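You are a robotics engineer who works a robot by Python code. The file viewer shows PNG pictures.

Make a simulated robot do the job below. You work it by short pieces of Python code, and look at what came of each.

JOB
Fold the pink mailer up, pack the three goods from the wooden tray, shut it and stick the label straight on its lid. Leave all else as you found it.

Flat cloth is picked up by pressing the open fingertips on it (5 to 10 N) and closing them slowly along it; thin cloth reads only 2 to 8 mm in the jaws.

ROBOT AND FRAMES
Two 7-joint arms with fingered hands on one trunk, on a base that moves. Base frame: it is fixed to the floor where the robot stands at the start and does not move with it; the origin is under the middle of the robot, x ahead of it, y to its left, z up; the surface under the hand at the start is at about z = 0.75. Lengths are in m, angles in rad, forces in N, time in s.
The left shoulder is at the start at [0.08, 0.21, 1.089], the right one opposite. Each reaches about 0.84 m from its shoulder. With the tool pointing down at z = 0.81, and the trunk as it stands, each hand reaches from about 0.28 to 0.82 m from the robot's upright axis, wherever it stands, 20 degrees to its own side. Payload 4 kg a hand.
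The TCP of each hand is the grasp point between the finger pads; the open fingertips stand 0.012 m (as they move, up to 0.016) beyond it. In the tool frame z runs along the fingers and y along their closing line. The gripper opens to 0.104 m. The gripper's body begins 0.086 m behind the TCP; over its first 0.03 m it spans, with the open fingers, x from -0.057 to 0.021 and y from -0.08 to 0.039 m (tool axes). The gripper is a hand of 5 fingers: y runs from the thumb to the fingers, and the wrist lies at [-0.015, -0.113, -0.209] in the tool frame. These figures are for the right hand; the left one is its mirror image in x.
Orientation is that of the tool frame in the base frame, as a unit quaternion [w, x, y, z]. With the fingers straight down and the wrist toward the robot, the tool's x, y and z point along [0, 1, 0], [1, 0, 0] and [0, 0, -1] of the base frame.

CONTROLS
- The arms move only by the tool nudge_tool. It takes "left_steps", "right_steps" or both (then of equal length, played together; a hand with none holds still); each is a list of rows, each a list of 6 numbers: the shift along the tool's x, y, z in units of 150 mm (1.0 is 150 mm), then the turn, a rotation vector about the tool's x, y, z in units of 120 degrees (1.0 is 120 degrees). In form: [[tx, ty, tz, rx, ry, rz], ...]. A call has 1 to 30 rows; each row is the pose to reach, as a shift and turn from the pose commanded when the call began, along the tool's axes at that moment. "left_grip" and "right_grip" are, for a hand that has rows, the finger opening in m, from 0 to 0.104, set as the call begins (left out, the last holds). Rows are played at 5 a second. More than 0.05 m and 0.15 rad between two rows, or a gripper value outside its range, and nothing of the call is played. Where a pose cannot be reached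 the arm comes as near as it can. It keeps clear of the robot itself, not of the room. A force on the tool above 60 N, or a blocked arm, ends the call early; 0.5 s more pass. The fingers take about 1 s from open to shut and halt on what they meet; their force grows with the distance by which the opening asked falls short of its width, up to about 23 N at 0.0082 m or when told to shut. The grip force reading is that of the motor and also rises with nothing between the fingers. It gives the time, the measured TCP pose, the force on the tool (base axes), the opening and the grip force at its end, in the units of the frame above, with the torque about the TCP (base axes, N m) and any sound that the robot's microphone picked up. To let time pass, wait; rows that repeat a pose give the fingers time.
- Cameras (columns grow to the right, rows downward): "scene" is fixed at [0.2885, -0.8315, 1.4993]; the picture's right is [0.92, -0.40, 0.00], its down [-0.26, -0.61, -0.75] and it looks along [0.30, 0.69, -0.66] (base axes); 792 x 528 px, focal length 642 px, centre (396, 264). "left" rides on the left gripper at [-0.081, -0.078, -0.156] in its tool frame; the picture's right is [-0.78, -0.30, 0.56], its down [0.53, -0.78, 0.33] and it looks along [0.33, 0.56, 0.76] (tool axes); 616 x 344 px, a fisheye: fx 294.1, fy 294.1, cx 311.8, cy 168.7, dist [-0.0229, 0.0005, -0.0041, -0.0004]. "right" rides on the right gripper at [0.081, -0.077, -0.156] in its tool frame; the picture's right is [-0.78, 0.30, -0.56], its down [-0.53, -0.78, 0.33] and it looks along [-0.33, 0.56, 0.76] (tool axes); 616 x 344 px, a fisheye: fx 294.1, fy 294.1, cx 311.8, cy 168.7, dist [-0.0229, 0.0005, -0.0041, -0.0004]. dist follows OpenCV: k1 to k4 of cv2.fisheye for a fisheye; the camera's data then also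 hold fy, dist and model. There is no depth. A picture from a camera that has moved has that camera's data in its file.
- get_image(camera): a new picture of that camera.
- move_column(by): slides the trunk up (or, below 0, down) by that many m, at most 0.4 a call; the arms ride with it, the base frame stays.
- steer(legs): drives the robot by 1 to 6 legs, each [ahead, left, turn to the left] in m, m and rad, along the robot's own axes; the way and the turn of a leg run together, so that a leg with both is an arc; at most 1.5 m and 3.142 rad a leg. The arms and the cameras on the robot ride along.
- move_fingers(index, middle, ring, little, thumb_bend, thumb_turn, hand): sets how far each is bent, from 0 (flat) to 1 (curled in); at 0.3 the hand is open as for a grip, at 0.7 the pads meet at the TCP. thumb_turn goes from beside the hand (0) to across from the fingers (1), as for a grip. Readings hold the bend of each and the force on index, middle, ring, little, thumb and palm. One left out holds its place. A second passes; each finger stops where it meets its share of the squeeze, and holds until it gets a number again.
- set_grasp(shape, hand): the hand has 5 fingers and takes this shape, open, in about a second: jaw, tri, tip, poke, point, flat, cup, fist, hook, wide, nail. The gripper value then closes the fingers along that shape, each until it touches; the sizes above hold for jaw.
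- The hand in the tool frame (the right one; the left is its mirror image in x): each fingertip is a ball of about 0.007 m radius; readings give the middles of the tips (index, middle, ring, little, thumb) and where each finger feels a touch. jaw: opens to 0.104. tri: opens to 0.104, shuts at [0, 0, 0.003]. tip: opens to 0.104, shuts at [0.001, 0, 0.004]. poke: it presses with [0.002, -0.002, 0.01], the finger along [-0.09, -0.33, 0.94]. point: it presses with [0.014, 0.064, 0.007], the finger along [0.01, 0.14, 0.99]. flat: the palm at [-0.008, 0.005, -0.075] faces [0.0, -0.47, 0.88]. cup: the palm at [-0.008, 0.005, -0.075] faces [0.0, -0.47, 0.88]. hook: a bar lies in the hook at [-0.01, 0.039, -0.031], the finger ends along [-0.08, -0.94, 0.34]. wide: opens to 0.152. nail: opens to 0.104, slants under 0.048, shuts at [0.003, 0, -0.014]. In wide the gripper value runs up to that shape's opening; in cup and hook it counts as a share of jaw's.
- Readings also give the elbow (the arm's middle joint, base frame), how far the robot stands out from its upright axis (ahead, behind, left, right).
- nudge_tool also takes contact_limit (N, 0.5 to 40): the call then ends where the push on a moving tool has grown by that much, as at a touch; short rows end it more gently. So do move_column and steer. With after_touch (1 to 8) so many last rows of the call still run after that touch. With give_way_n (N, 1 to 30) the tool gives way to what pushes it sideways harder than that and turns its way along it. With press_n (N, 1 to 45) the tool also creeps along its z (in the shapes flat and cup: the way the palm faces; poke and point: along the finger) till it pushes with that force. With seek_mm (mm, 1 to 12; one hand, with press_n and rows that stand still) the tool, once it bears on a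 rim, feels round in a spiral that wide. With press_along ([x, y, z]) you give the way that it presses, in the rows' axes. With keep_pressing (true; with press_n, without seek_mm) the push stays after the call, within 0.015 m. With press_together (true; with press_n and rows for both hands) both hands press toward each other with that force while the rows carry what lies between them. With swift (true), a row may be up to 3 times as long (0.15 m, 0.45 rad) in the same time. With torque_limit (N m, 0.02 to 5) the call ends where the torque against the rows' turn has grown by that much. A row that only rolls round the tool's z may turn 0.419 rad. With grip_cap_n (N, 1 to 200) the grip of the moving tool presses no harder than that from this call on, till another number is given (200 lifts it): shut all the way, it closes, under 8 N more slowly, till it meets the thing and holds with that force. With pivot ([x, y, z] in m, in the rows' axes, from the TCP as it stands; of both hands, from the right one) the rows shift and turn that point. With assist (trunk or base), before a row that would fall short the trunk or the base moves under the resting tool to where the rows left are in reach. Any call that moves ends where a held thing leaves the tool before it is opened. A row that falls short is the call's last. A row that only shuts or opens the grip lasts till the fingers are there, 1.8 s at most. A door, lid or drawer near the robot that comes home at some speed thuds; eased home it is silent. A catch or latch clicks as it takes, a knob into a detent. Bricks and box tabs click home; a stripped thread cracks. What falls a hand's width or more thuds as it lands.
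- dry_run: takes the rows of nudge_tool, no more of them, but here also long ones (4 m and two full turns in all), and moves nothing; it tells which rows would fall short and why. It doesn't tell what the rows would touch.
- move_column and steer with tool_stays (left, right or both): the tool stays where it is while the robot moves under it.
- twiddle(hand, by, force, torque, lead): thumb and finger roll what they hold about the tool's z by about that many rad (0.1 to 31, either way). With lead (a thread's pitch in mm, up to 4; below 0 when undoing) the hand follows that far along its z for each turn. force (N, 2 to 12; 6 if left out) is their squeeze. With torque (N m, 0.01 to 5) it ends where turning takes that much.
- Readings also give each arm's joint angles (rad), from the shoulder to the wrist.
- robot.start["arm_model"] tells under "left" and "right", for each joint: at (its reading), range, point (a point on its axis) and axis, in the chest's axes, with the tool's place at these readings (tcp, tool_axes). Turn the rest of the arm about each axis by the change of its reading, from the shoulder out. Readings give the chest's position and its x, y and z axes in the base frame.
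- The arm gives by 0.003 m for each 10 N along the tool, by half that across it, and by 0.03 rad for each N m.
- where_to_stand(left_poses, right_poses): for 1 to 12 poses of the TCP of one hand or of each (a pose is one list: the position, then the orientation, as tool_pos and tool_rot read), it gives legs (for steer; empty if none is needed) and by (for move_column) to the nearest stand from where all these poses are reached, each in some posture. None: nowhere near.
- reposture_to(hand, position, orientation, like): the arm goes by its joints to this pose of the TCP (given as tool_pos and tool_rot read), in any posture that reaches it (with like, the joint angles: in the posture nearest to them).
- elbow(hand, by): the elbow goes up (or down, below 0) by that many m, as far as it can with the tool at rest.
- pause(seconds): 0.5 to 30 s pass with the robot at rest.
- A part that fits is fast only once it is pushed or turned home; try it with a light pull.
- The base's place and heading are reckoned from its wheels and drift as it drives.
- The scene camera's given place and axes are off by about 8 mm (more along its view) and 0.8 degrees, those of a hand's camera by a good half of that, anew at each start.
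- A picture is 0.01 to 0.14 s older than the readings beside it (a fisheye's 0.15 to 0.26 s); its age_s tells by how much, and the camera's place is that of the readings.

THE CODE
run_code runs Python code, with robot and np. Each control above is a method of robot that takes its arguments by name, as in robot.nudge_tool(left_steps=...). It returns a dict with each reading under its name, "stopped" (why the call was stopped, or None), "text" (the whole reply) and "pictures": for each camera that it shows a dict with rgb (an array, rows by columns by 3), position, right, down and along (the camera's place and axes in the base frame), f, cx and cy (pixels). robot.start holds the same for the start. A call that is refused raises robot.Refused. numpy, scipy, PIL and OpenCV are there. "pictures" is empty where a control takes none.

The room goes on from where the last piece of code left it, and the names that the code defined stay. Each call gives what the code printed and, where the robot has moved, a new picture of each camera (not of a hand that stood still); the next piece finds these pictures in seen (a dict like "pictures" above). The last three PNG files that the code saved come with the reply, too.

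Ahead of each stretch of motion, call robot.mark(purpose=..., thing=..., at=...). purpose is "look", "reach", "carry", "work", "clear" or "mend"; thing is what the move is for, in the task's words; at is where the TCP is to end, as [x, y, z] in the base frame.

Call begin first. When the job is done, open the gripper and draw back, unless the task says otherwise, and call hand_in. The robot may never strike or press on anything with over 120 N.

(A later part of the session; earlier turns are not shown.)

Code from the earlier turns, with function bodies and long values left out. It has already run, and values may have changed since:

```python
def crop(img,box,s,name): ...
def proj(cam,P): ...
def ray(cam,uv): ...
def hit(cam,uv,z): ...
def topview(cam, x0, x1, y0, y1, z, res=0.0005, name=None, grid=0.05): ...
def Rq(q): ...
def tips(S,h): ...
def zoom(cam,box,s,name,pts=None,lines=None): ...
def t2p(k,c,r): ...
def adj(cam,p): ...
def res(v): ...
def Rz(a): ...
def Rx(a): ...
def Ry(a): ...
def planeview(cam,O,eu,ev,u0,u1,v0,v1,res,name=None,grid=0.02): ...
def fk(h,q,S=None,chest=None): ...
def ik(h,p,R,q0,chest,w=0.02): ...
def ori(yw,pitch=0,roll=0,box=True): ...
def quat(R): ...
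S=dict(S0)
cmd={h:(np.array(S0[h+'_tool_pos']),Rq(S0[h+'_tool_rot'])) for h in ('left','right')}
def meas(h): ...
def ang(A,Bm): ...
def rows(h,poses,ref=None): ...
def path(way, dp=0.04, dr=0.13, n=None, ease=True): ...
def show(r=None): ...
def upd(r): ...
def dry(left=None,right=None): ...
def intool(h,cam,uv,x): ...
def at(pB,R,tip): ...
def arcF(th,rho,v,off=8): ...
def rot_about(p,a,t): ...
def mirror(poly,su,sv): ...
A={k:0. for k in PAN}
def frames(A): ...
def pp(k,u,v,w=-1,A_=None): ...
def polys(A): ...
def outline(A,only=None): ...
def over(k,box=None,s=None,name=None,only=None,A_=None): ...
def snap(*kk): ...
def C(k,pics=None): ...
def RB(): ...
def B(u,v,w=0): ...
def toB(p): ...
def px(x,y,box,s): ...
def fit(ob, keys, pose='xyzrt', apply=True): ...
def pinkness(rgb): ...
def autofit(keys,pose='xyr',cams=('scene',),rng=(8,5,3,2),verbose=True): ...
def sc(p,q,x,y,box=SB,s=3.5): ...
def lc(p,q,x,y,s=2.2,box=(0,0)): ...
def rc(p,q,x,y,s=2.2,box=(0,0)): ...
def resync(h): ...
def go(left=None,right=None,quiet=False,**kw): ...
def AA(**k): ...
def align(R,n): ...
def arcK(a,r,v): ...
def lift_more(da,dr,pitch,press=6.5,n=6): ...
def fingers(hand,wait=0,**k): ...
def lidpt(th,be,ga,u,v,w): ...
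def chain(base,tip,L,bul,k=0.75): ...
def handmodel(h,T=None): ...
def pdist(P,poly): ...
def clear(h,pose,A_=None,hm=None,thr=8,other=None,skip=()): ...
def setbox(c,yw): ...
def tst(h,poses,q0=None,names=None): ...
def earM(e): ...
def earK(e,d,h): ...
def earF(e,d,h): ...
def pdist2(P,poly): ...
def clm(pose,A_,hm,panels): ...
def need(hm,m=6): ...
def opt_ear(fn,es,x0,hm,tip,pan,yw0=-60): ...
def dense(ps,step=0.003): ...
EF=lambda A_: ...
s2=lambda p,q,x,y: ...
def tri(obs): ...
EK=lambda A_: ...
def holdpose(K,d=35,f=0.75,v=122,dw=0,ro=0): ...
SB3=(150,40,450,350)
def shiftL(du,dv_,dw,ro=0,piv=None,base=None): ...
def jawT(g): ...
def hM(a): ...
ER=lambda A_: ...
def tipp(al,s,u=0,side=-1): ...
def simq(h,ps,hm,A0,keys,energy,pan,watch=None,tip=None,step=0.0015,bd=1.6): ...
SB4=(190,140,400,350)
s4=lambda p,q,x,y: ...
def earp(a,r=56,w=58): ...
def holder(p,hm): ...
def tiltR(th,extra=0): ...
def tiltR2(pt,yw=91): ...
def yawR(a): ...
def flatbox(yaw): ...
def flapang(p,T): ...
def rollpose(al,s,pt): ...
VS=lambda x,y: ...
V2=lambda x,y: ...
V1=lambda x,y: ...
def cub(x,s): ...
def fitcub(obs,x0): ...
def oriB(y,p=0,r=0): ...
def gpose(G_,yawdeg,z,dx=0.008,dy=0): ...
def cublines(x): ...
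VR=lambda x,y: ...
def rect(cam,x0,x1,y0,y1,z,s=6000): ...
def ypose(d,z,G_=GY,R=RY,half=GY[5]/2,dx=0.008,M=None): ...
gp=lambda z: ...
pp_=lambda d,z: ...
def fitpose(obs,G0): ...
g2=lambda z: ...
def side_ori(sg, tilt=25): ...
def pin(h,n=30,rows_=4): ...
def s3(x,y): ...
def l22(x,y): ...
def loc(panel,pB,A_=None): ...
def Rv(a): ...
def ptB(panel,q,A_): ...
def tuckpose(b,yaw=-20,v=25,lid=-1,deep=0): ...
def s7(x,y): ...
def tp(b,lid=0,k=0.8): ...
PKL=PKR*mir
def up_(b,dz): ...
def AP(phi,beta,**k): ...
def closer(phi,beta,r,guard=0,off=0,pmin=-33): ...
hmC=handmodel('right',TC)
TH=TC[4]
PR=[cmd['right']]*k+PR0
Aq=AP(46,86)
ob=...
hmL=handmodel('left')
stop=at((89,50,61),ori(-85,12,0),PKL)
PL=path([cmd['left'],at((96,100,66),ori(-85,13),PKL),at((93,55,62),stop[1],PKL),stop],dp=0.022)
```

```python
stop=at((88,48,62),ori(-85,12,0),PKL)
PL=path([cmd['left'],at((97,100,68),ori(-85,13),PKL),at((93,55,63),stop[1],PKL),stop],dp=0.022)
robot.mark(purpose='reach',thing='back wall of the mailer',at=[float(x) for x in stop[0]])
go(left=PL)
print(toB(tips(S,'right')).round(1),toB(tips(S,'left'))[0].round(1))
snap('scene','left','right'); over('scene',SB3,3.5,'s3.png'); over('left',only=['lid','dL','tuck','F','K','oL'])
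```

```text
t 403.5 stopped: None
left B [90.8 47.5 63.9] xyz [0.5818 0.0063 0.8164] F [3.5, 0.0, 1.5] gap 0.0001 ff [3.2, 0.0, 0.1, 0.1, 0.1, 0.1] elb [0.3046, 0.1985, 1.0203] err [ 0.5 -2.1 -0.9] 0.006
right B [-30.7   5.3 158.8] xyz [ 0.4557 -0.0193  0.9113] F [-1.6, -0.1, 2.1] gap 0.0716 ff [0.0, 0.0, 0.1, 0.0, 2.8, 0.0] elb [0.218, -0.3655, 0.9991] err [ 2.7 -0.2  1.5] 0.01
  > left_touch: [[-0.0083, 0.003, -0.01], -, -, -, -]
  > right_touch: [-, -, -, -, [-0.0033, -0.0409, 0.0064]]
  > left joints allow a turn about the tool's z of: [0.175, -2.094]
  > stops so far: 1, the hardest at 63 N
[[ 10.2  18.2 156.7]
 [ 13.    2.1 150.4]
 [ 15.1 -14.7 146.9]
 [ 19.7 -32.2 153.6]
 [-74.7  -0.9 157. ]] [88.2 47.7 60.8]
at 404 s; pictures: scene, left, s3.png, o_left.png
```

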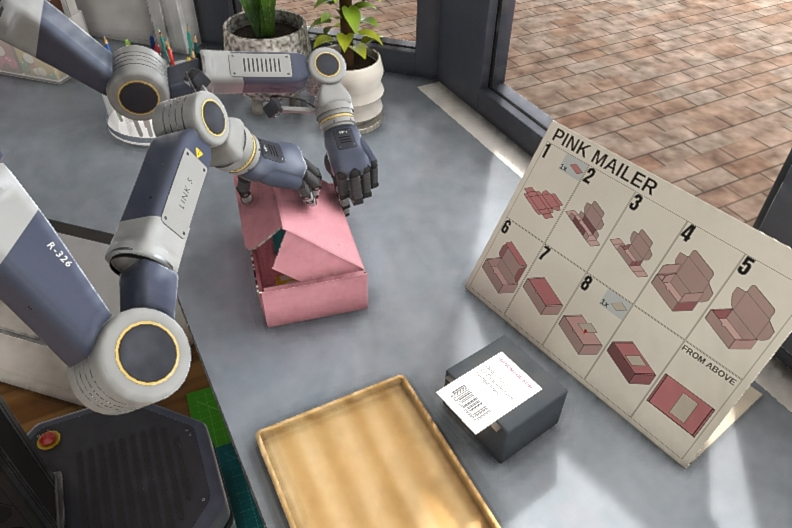

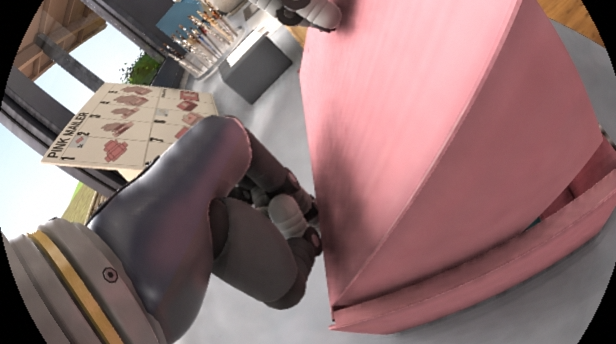

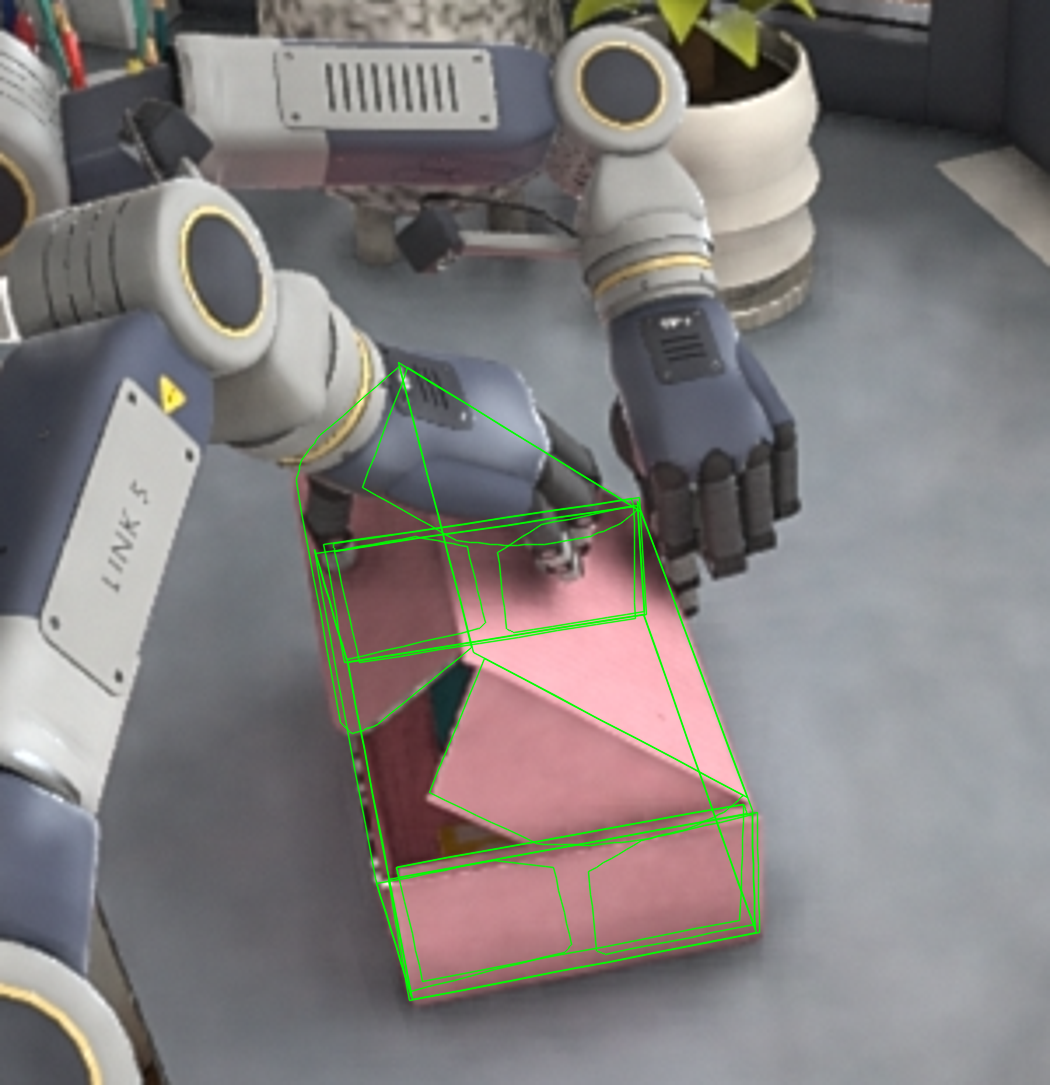

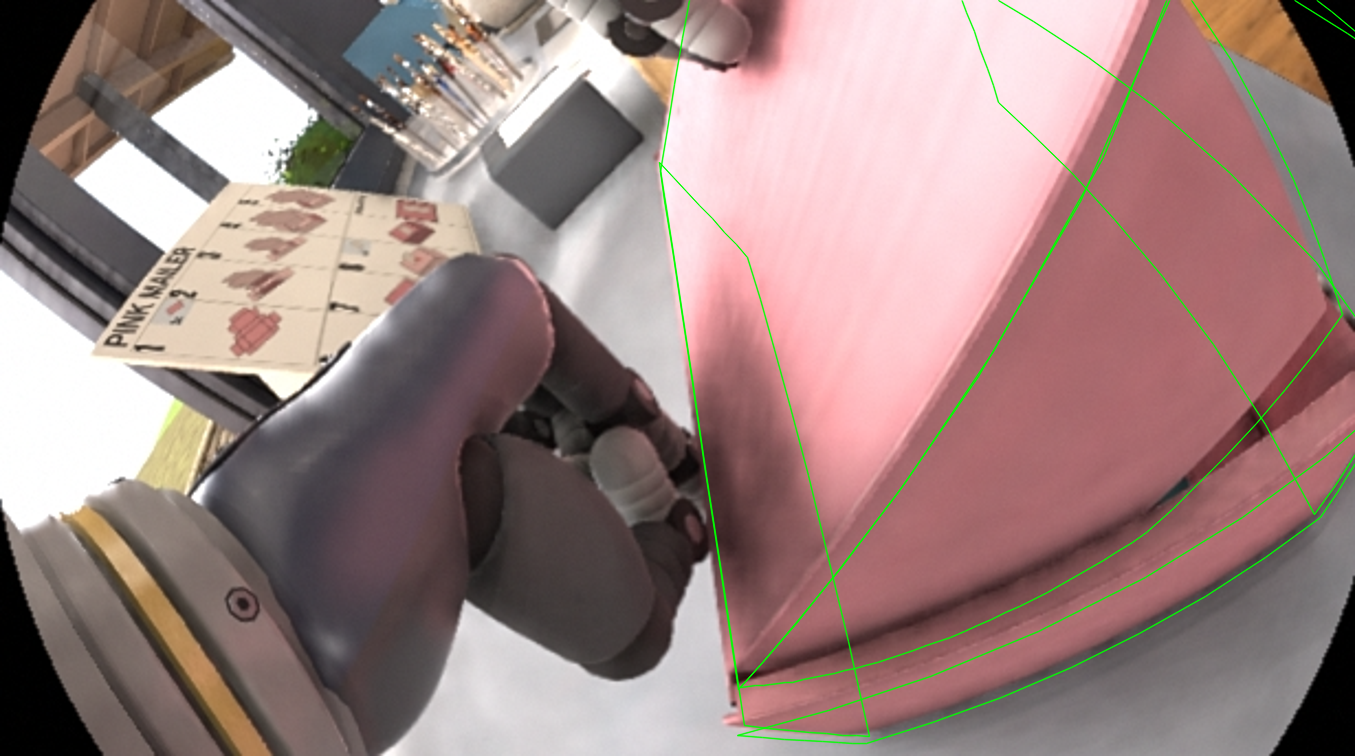

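```python
pm,Rm=meas('right'); cmd['right']=(pm+RB()@np.array([0.001,0,-0.001]),Rm)
SEQ=[(49,87,47,0.5),(52,94,46.5,0.5),(56,99,46,0.5),(60,100,46,0.5)]
PR=path([cmd['right']]+[closer(*c)[0] for c in SEQ],dp=0.008,dr=0.05)
print(len(PR),[round(closer(*c)[2]) for c in SEQ])
robot.mark(purpose='work',thing='shut the mailer lid',at=[float(x) for x in PR[-1][0]])
go(right=PR)
print(toB(tips(S,'right')).round(1),toB(tips(S,'left'))[0].round(1))
Aq=AP(60,100)
snap('scene','left','right'); over('scene',SB4,5,'s4.png',A_=Aq,only=['lid','dR','tuck','F','oR']); over('right',only=['lid','dL','tuck','F'],A_=Aq); zoom(C('scene'),SB4,5,'z.png')
```

```text
7 [2, 5, 9, 13]
t 405.4 stopped: None
left B [88.4 47.1 65.1] xyz [0.5794 0.0062 0.8176] F [2.9, -0.2, -0.3] gap 0.0001 ff [3.0, 0.0, 0.1, 0.1, 0.0, 0.0] elb [0.3011, 0.1982, 1.0234] err [-1.9 -2.2  0.3] 0.006
right B [-38.3   3.7 125. ] xyz [ 0.448  -0.0199  0.8775] F [-2.3, -1.3, 1.7] gap 0.0726 ff [0.0, 0.0, 0.1, 0.1, 4.0, 0.1] elb [0.1501, -0.3655, 0.9775] err [-1.8 -2.4  1.1] 0.004
  > left_touch: [[-0.008, 0.004, -0.0095], -, -, -, -]
  > right_touch: [-, -, -, -, [-0.0021, -0.0392, 0.0059]]
  > right joints allow a turn about the tool's z of: [1.396, -5.934]
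  > stops so far: 1, the hardest at 63 N
[[  1.8  16.5 133.9]
 [  6.1   0.6 128.1]
 [  9.2 -16.1 124.7]
 [ 12.  -33.8 131.8]
 [-81.8  -1.2 112.1]] [86.6 45.1 61.9]
at 405 s; pictures: scene, right, s4.png, o_right.png, z.png
```

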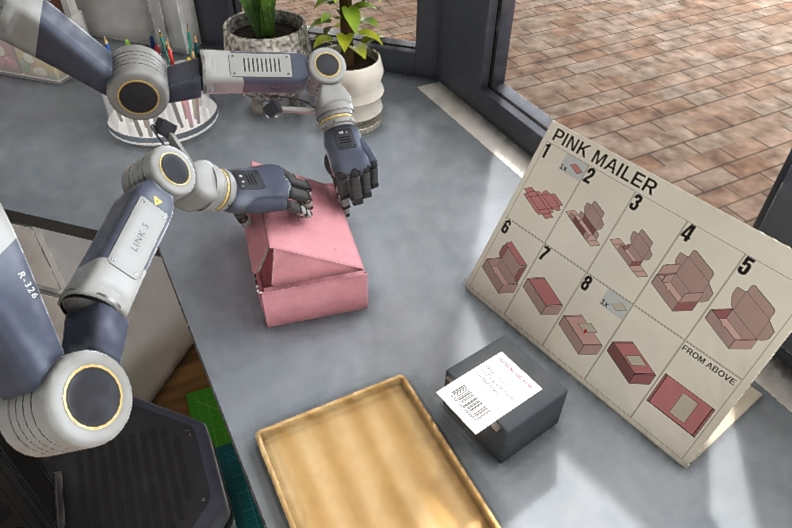

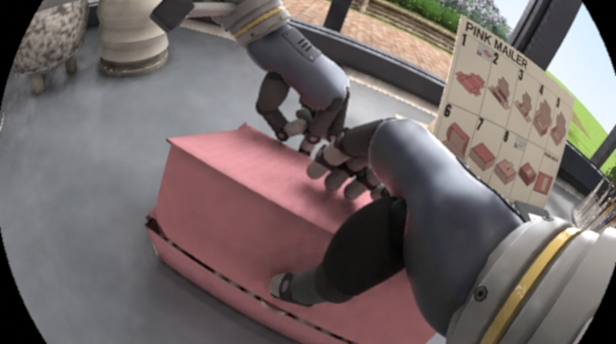

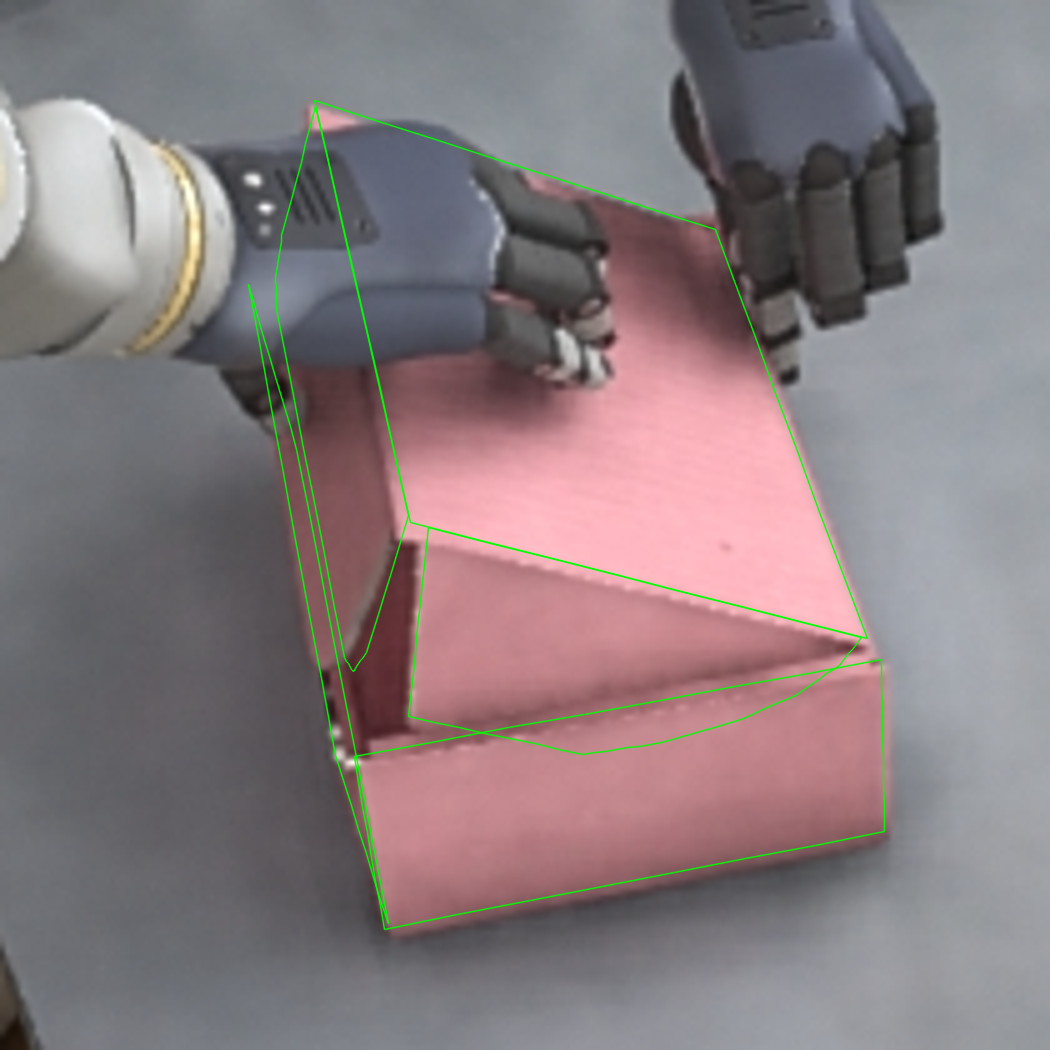

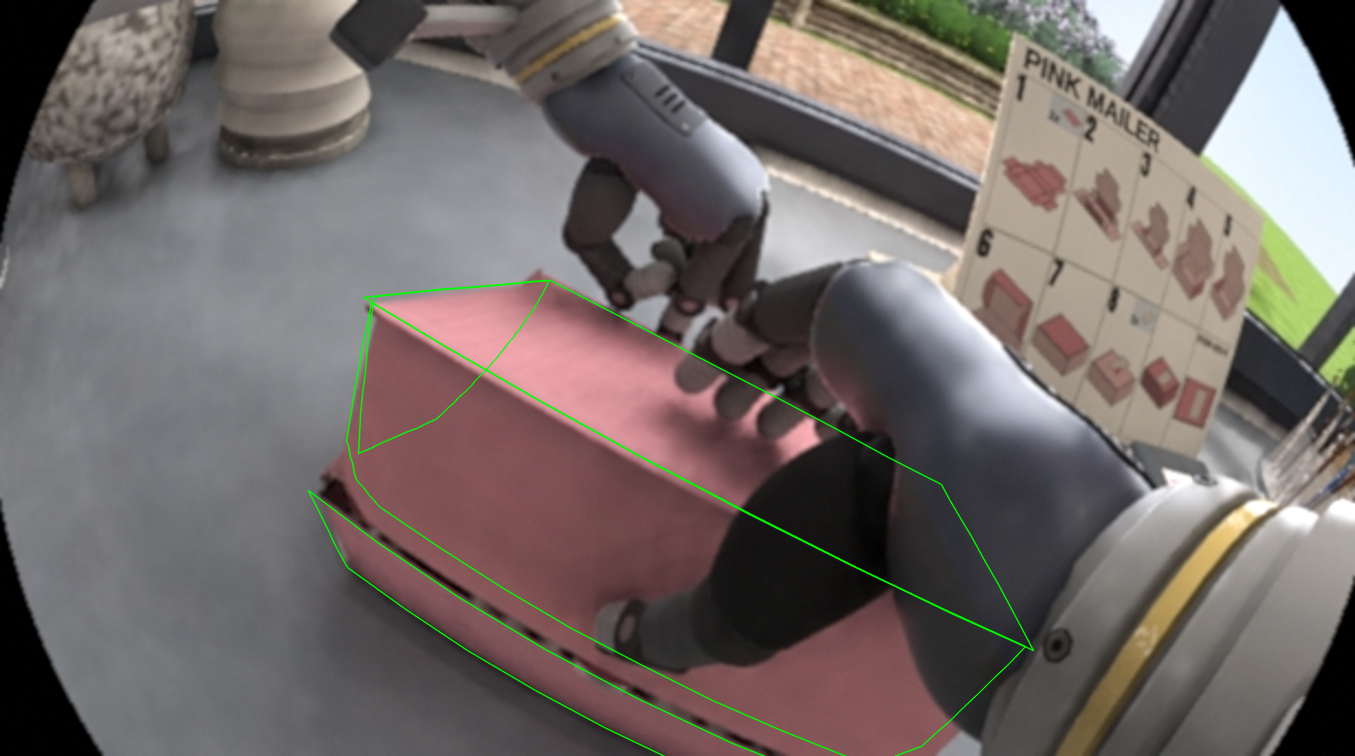

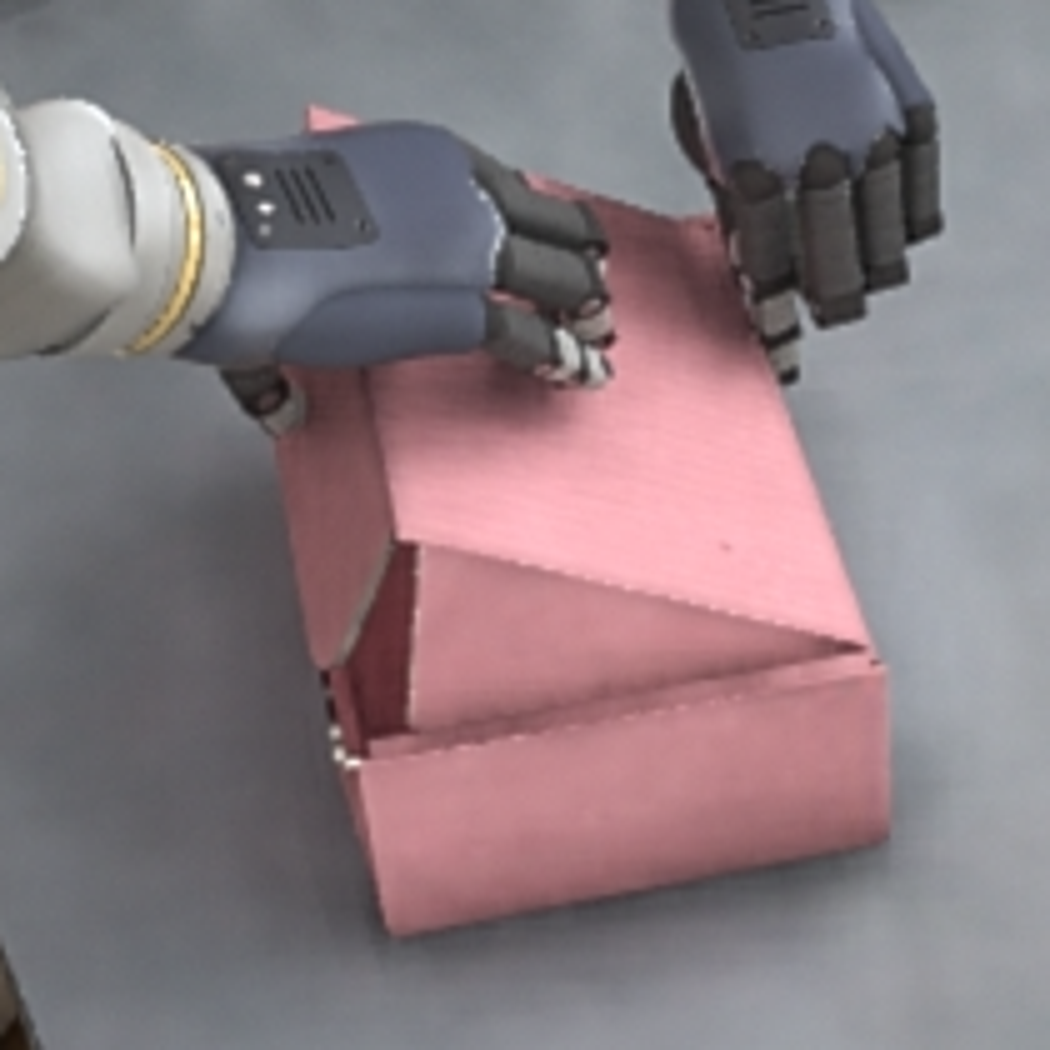

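```python
def s4(x,y): return px(x,y,SB4,5)
A.update(AP(60,95))
ob=[('scene','oR',(-80.5,-123,-2),s4(393,937)),('scene','oR',(80.5,-123,-2),s4(889,838)),('scene','oR',(80.5,-199,-2),s4(887,666)),('scene','oR',(-80.5,-199,-2),s4(360,765)),
    ('scene','lid',(307.5,-112,-1),s4(397,538)),('scene','lid',(307.5,112,-1),s4(310,105)),('scene','lid',(154.5,-112,-1),s4(866,649)),('scene','F',(-155,-121,-1),s4(338,764)),
    ('scene','tuck',(360,-108.5,-1),s4(350,648)),('scene','tuck',(378,-90,-1),s4(316,660)),('right','lid',(307.5,112,-1),l22(367,306))]
fit(ob,['K','lid','tuck','F'],pose='xyr')
print('tuck tip',ptB('tuck',(378,0,-2),A).round(1),'wall top inner',ptB('F',(-155,0,0),A).round(1),'hinge',ptB('K',(154.5,0,-1),A).round(1))
print(loc('tuck',toB(tips(S,'right')))[4].round(1)-[307.5,0,0],loc('lid',toB(tips(S,'right')))[:4].round(1))
zoom(C('right'),(130,170,330,344),5.5,'z.png'); zoom(C('right'),(130,170,330,344),5.5,'z2.png',lines=outline(A,['tuck','F']))
zoom(C('scene'),(235,225,305,305),13,'z3.png',lines=outline(A,['tuck','F']))
```

```text
c [ 0.4864 -0.0321  0.7525] yaw -7.7 tilt [0. 0.] {'K': np.float64(92.6), 'lid': np.float64(57.4), 'tuck': np.float64(94.7), 'F': np.float64(84.2)} res [0.7 0.6 0.5 0.1 2.1 0.3 0.8 0.3 2.5 0.7 0.4]
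tuck tip [-88.    0.   87.4] wall top inner [-85.7   0.   74.7] hinge [75.5  0.  74.4]
[46.1  2.  -8.1] [[249.2  19.8 -15.1]
 [242.6   3.8 -12.2]
 [238.2 -12.8 -10.8]
 [239.4 -30.5 -18.4]]
at 405 s; pictures: z.png, z2.png, z3.png
```

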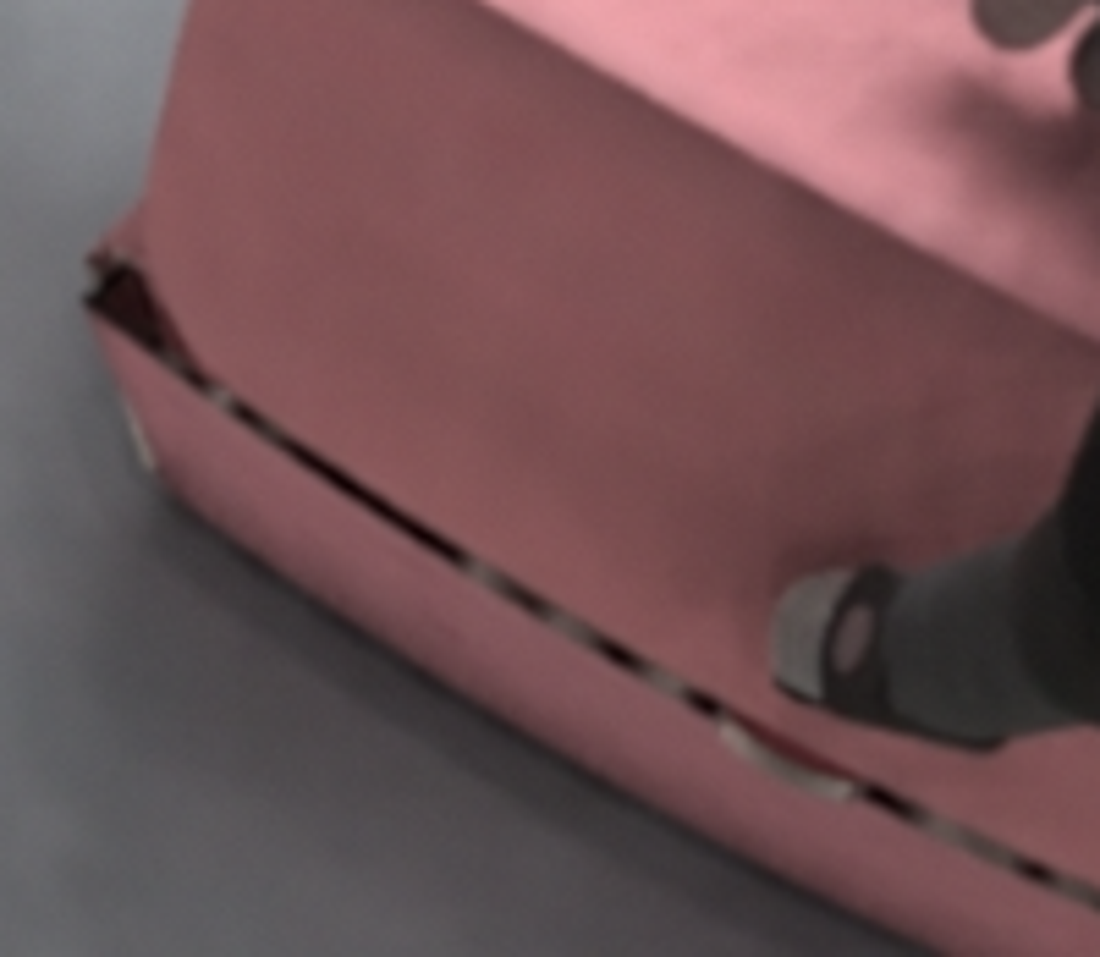

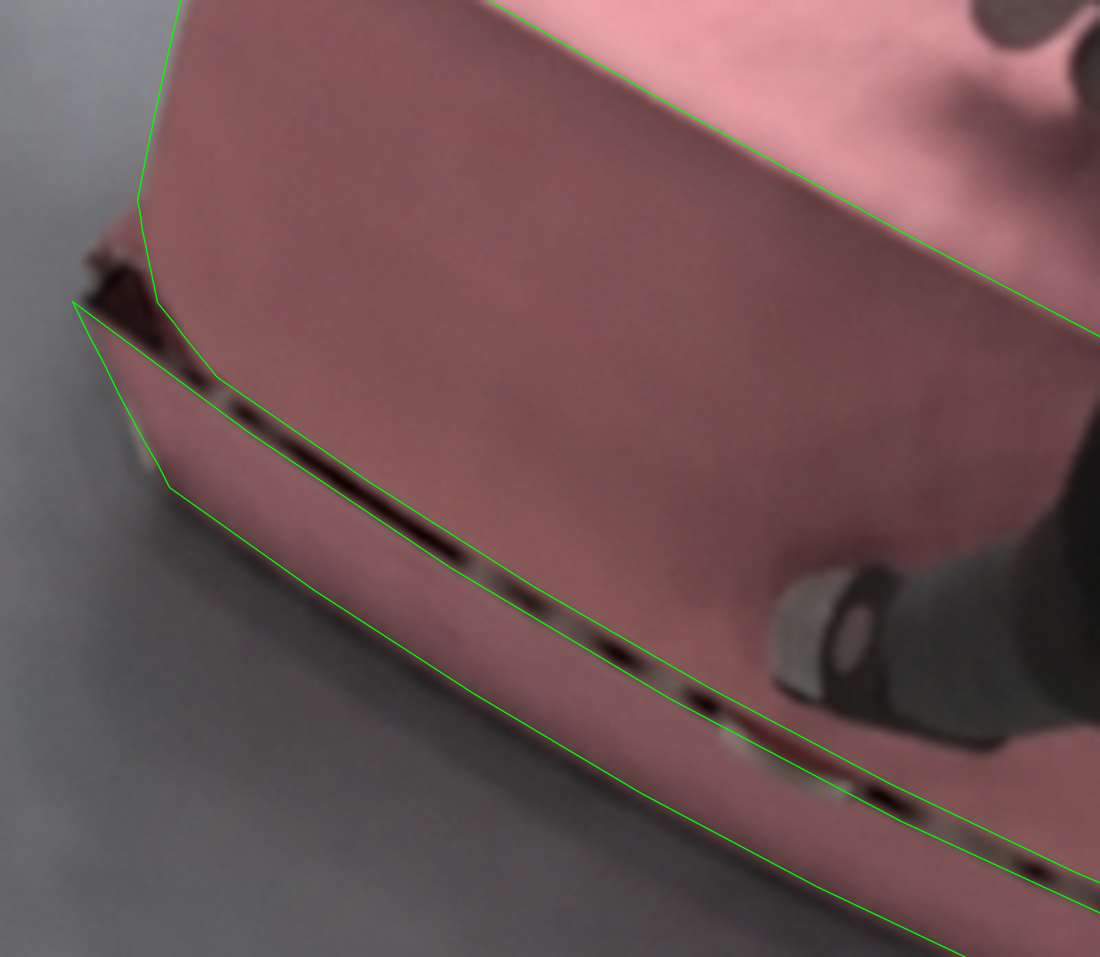

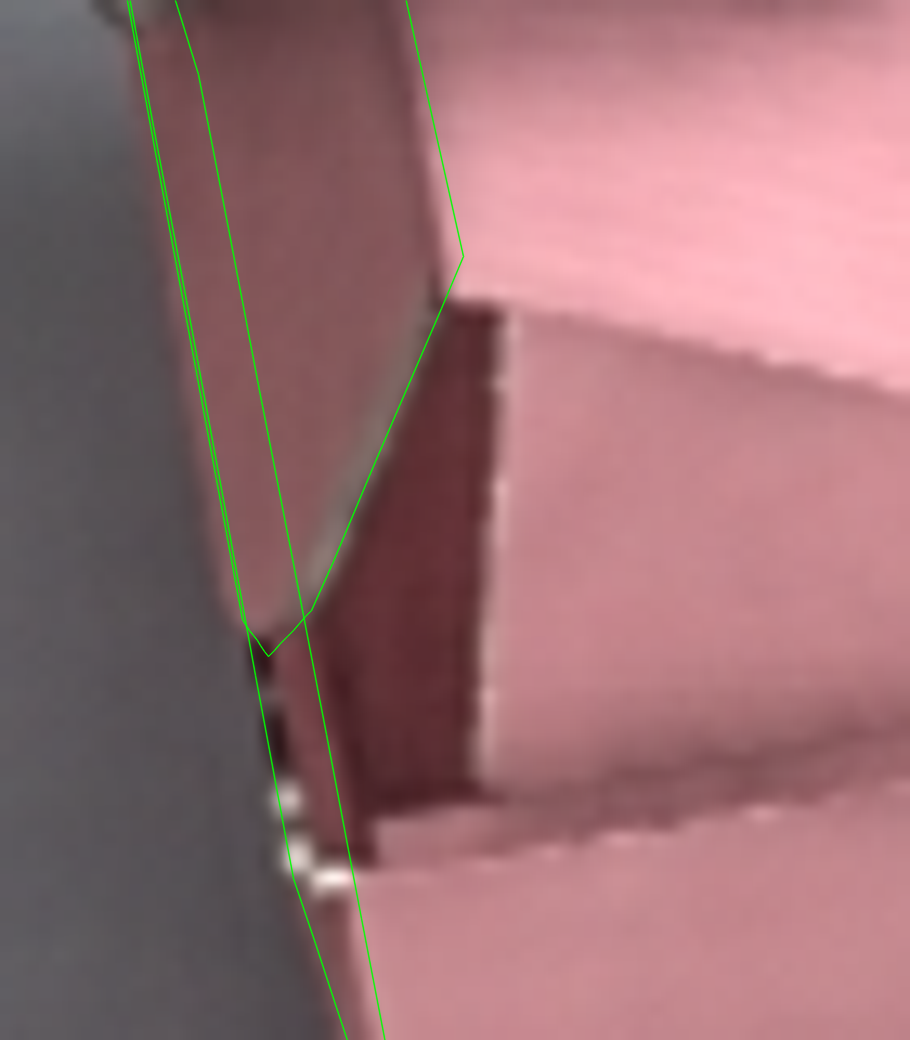

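```python
pm,Rm=meas('right'); off=cmd['right'][0]-pm
def cl2(phi,b,r,g=1): 
    (p,R),A_,pit=closer(phi,b,r,g,off=-2); return (p+off,R)
q=cl2(60,94.7,46,1.8); print(toB(q[0]),toB(cmd['right'][0]),ang(q[1],cmd['right'][1]))
for c in [(61,101,45.5),(64,102,45),(70,101,45)]:
    A_=AP(c[0],c[1]); print(c,ptB('tuck',(378,0,-2),A_).round(1),toB(cl2(*c)[0]+cl2(*c)[1]@TH).round(1))
CV=2
PR=path([cmd['right'],cl2(61,101,45.5),cl2(63.5,102,45)],dp=0.005,dr=0.04)
robot.mark(purpose='work',thing='shut the mailer lid',at=[float(x) for x in PR[-1][0]])
go(right=PR)
print(toB(tips(S,'right')).round(1),toB(tips(S,'left'))[0].round(1))
Aq=AP(63.5,102)
snap('scene','right'); zoom(C('right'),(130,170,330,344),5.5,'z.png'); zoom(C('scene'),(235,225,305,305),13,'z3.png',lines=outline(Aq,['tuck','F']))
```

```text
[-40.41438071   8.86221081 124.84012078] [-38.14601395   9.51765244 123.92203061] 0.012602667819859078
(61, 101, 45.5) [-81.    0.   81.9] [-77.5   2.6 106.4]
(64, 102, 45) [-80.    0.   73.3] [-78.2   2.6  98.4]
(70, 101, 45) [-80.3   0.   57.3] [-80.7   2.6  82.3]
t 406.6 stopped: None
left B [87.1 50.3 65.2] xyz [0.5794 0.0061 0.8177] F [3.4, 0.6, 1.0] gap 0.0001 ff [3.4, 0.0, 0.1, 0.0, 0.1, 0.0] elb [0.3011, 0.1982, 1.0234] err [-1.9 -2.3  0.4] 0.006
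right B [-41.1   7.5 116.4] xyz [ 0.4466 -0.0191  0.8689] F [-4.7, -2.1, 2.1] gap 0.0704 ff [0.1, 0.1, 0.1, 0.0, 4.2, 0.0] elb [0.1366, -0.3698, 0.9709] err [-4.1 -2.8  1.5] 0.005
  > left_touch: [[-0.0086, 0.0035, -0.0094], -, -, -, -]
  > right_touch: [-, -, -, -, [-0.0014, -0.0383, 0.005]]
  > right joints allow a turn about the tool's z of: [0.524, -5.934]
  > stops so far: 1, the hardest at 63 N
[[ -1.6  20.3 127.5]
 [  3.1   4.3 121.8]
 [  6.3 -12.3 118.5]
 [  8.6 -30.1 125.6]
 [-80.7   3.6 101.5]] [85.1 49.7 62.6]
at 407 s; pictures: scene, right, z.png, z3.png
```

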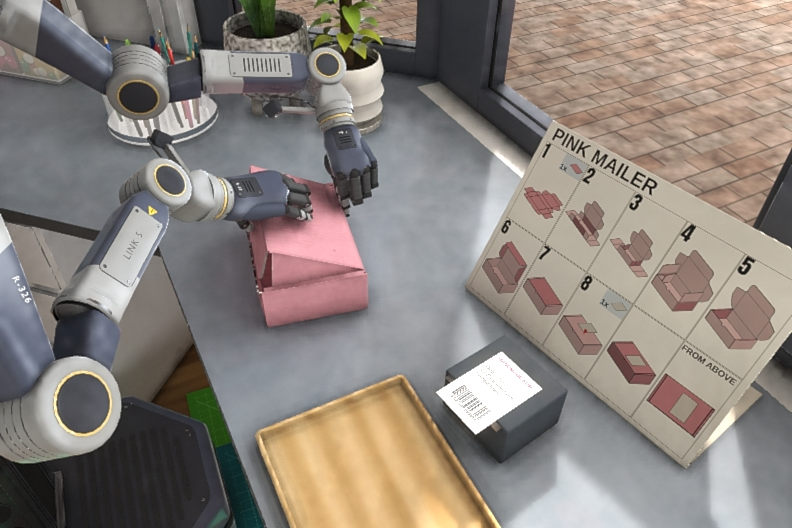

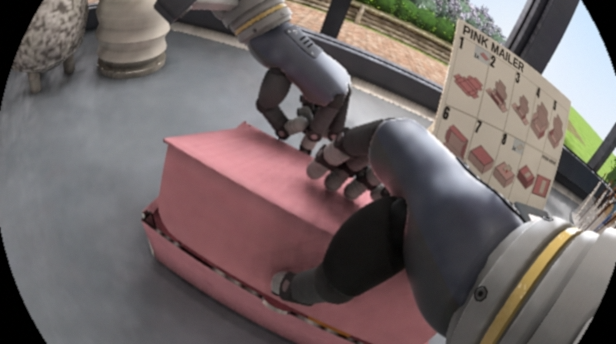

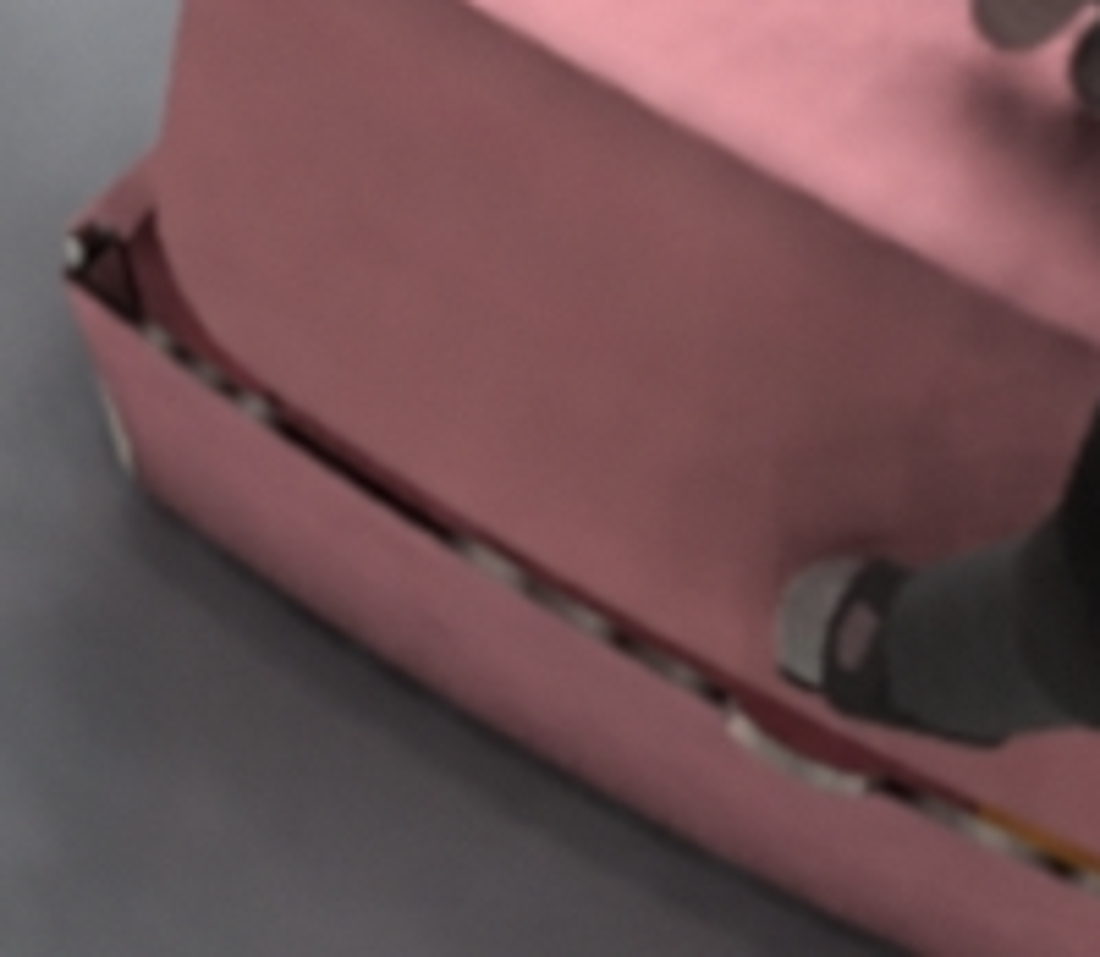

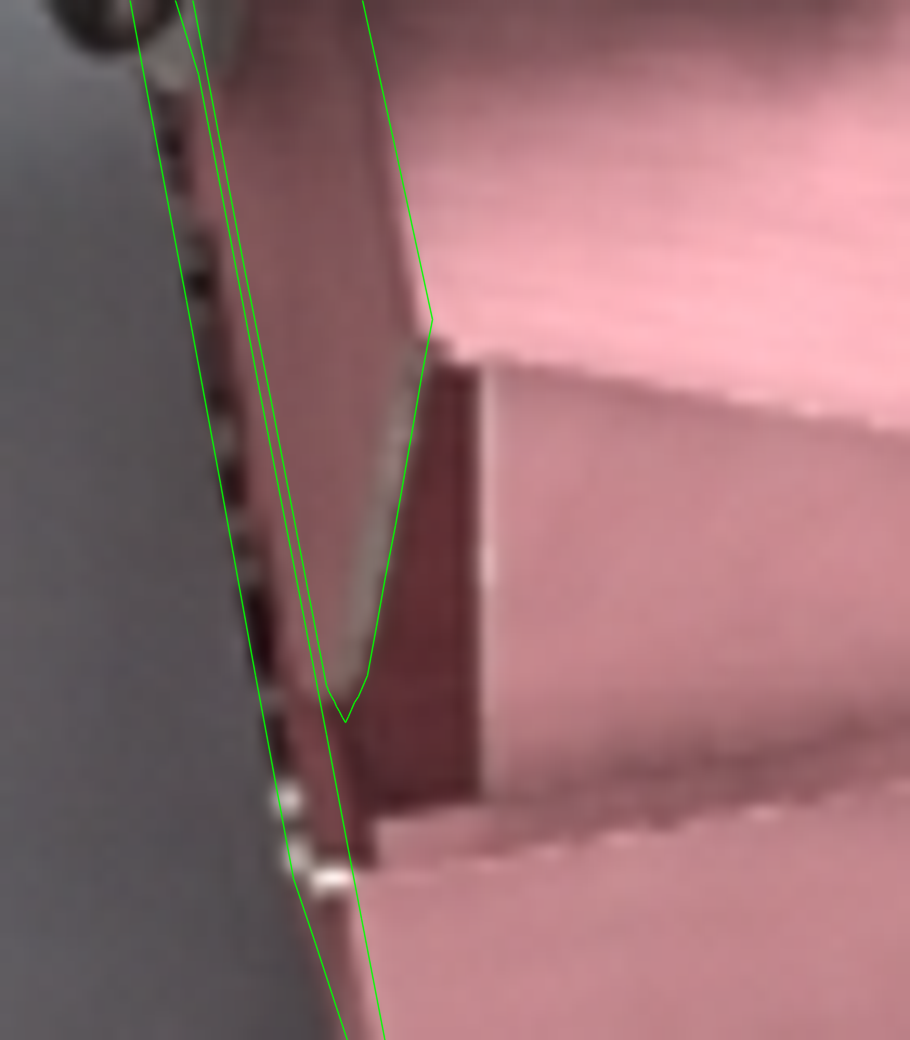

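```python
PR=path([cmd['right'],cl2(66.5,102,45,0.5),cl2(70,101,45,0)],dp=0.006,dr=0.04)
robot.mark(purpose='work',thing='shut the mailer lid',at=[float(x) for x in PR[-1][0]])
go(right=PR)
print(toB(tips(S,'right')).round(1),toB(tips(S,'left'))[0].round(1),S['right_bend'])
Aq=AP(70,99)
snap('scene','right'); over('right',only=['lid','dL','tuck','F'],A_=Aq); over('scene',SB4,5,'s4.png',A_=Aq,only=['lid','dR','tuck','F','oR'])
```

```text
t 408.0 stopped: None
left B [87.1 50.3 65.2] xyz [0.5794 0.0061 0.8177] F [2.1, -0.2, 0.9] gap 0.0001 ff [2.9, 0.0, 0.0, 0.0, 0.0, 0.1] elb [0.3011, 0.1982, 1.0234] err [-1.9 -2.3  0.4] 0.006
right B [-43.1   8.2 102.6] xyz [ 0.4447 -0.0181  0.8551] F [-3.6, -1.5, 2.5] gap 0.0708 ff [0.1, 0.2, 0.9, 0.0, 3.2, 0.0] elb [0.1191, -0.3713, 0.9723] err [-1.5 -2.1  1. ] 0.006
  > left_touch: [[-0.0082, 0.0045, -0.0104], -, -, -, -]
  > right_touch: [-, -, [-0.0288, 0.0396, 0.0042], -, [-0.0025, -0.0384, 0.006]]
  > right joints allow a turn about the tool's z of: [2.443, -5.76]
  > stops so far: 1, the hardest at 63 N
[[ -4.9  20.9 117.6]
 [  0.3   5.  112.2]
 [  5.5 -11.1 108.9]
 [  5.6 -29.4 116.1]
 [-81.    4.5  83.8]] [85.3 47.8 62.3] [0.42, 0.42, 0.42, 0.42, 0.43, 0.99]
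at 408 s; pictures: scene, right, o_right.png, s4.png
```

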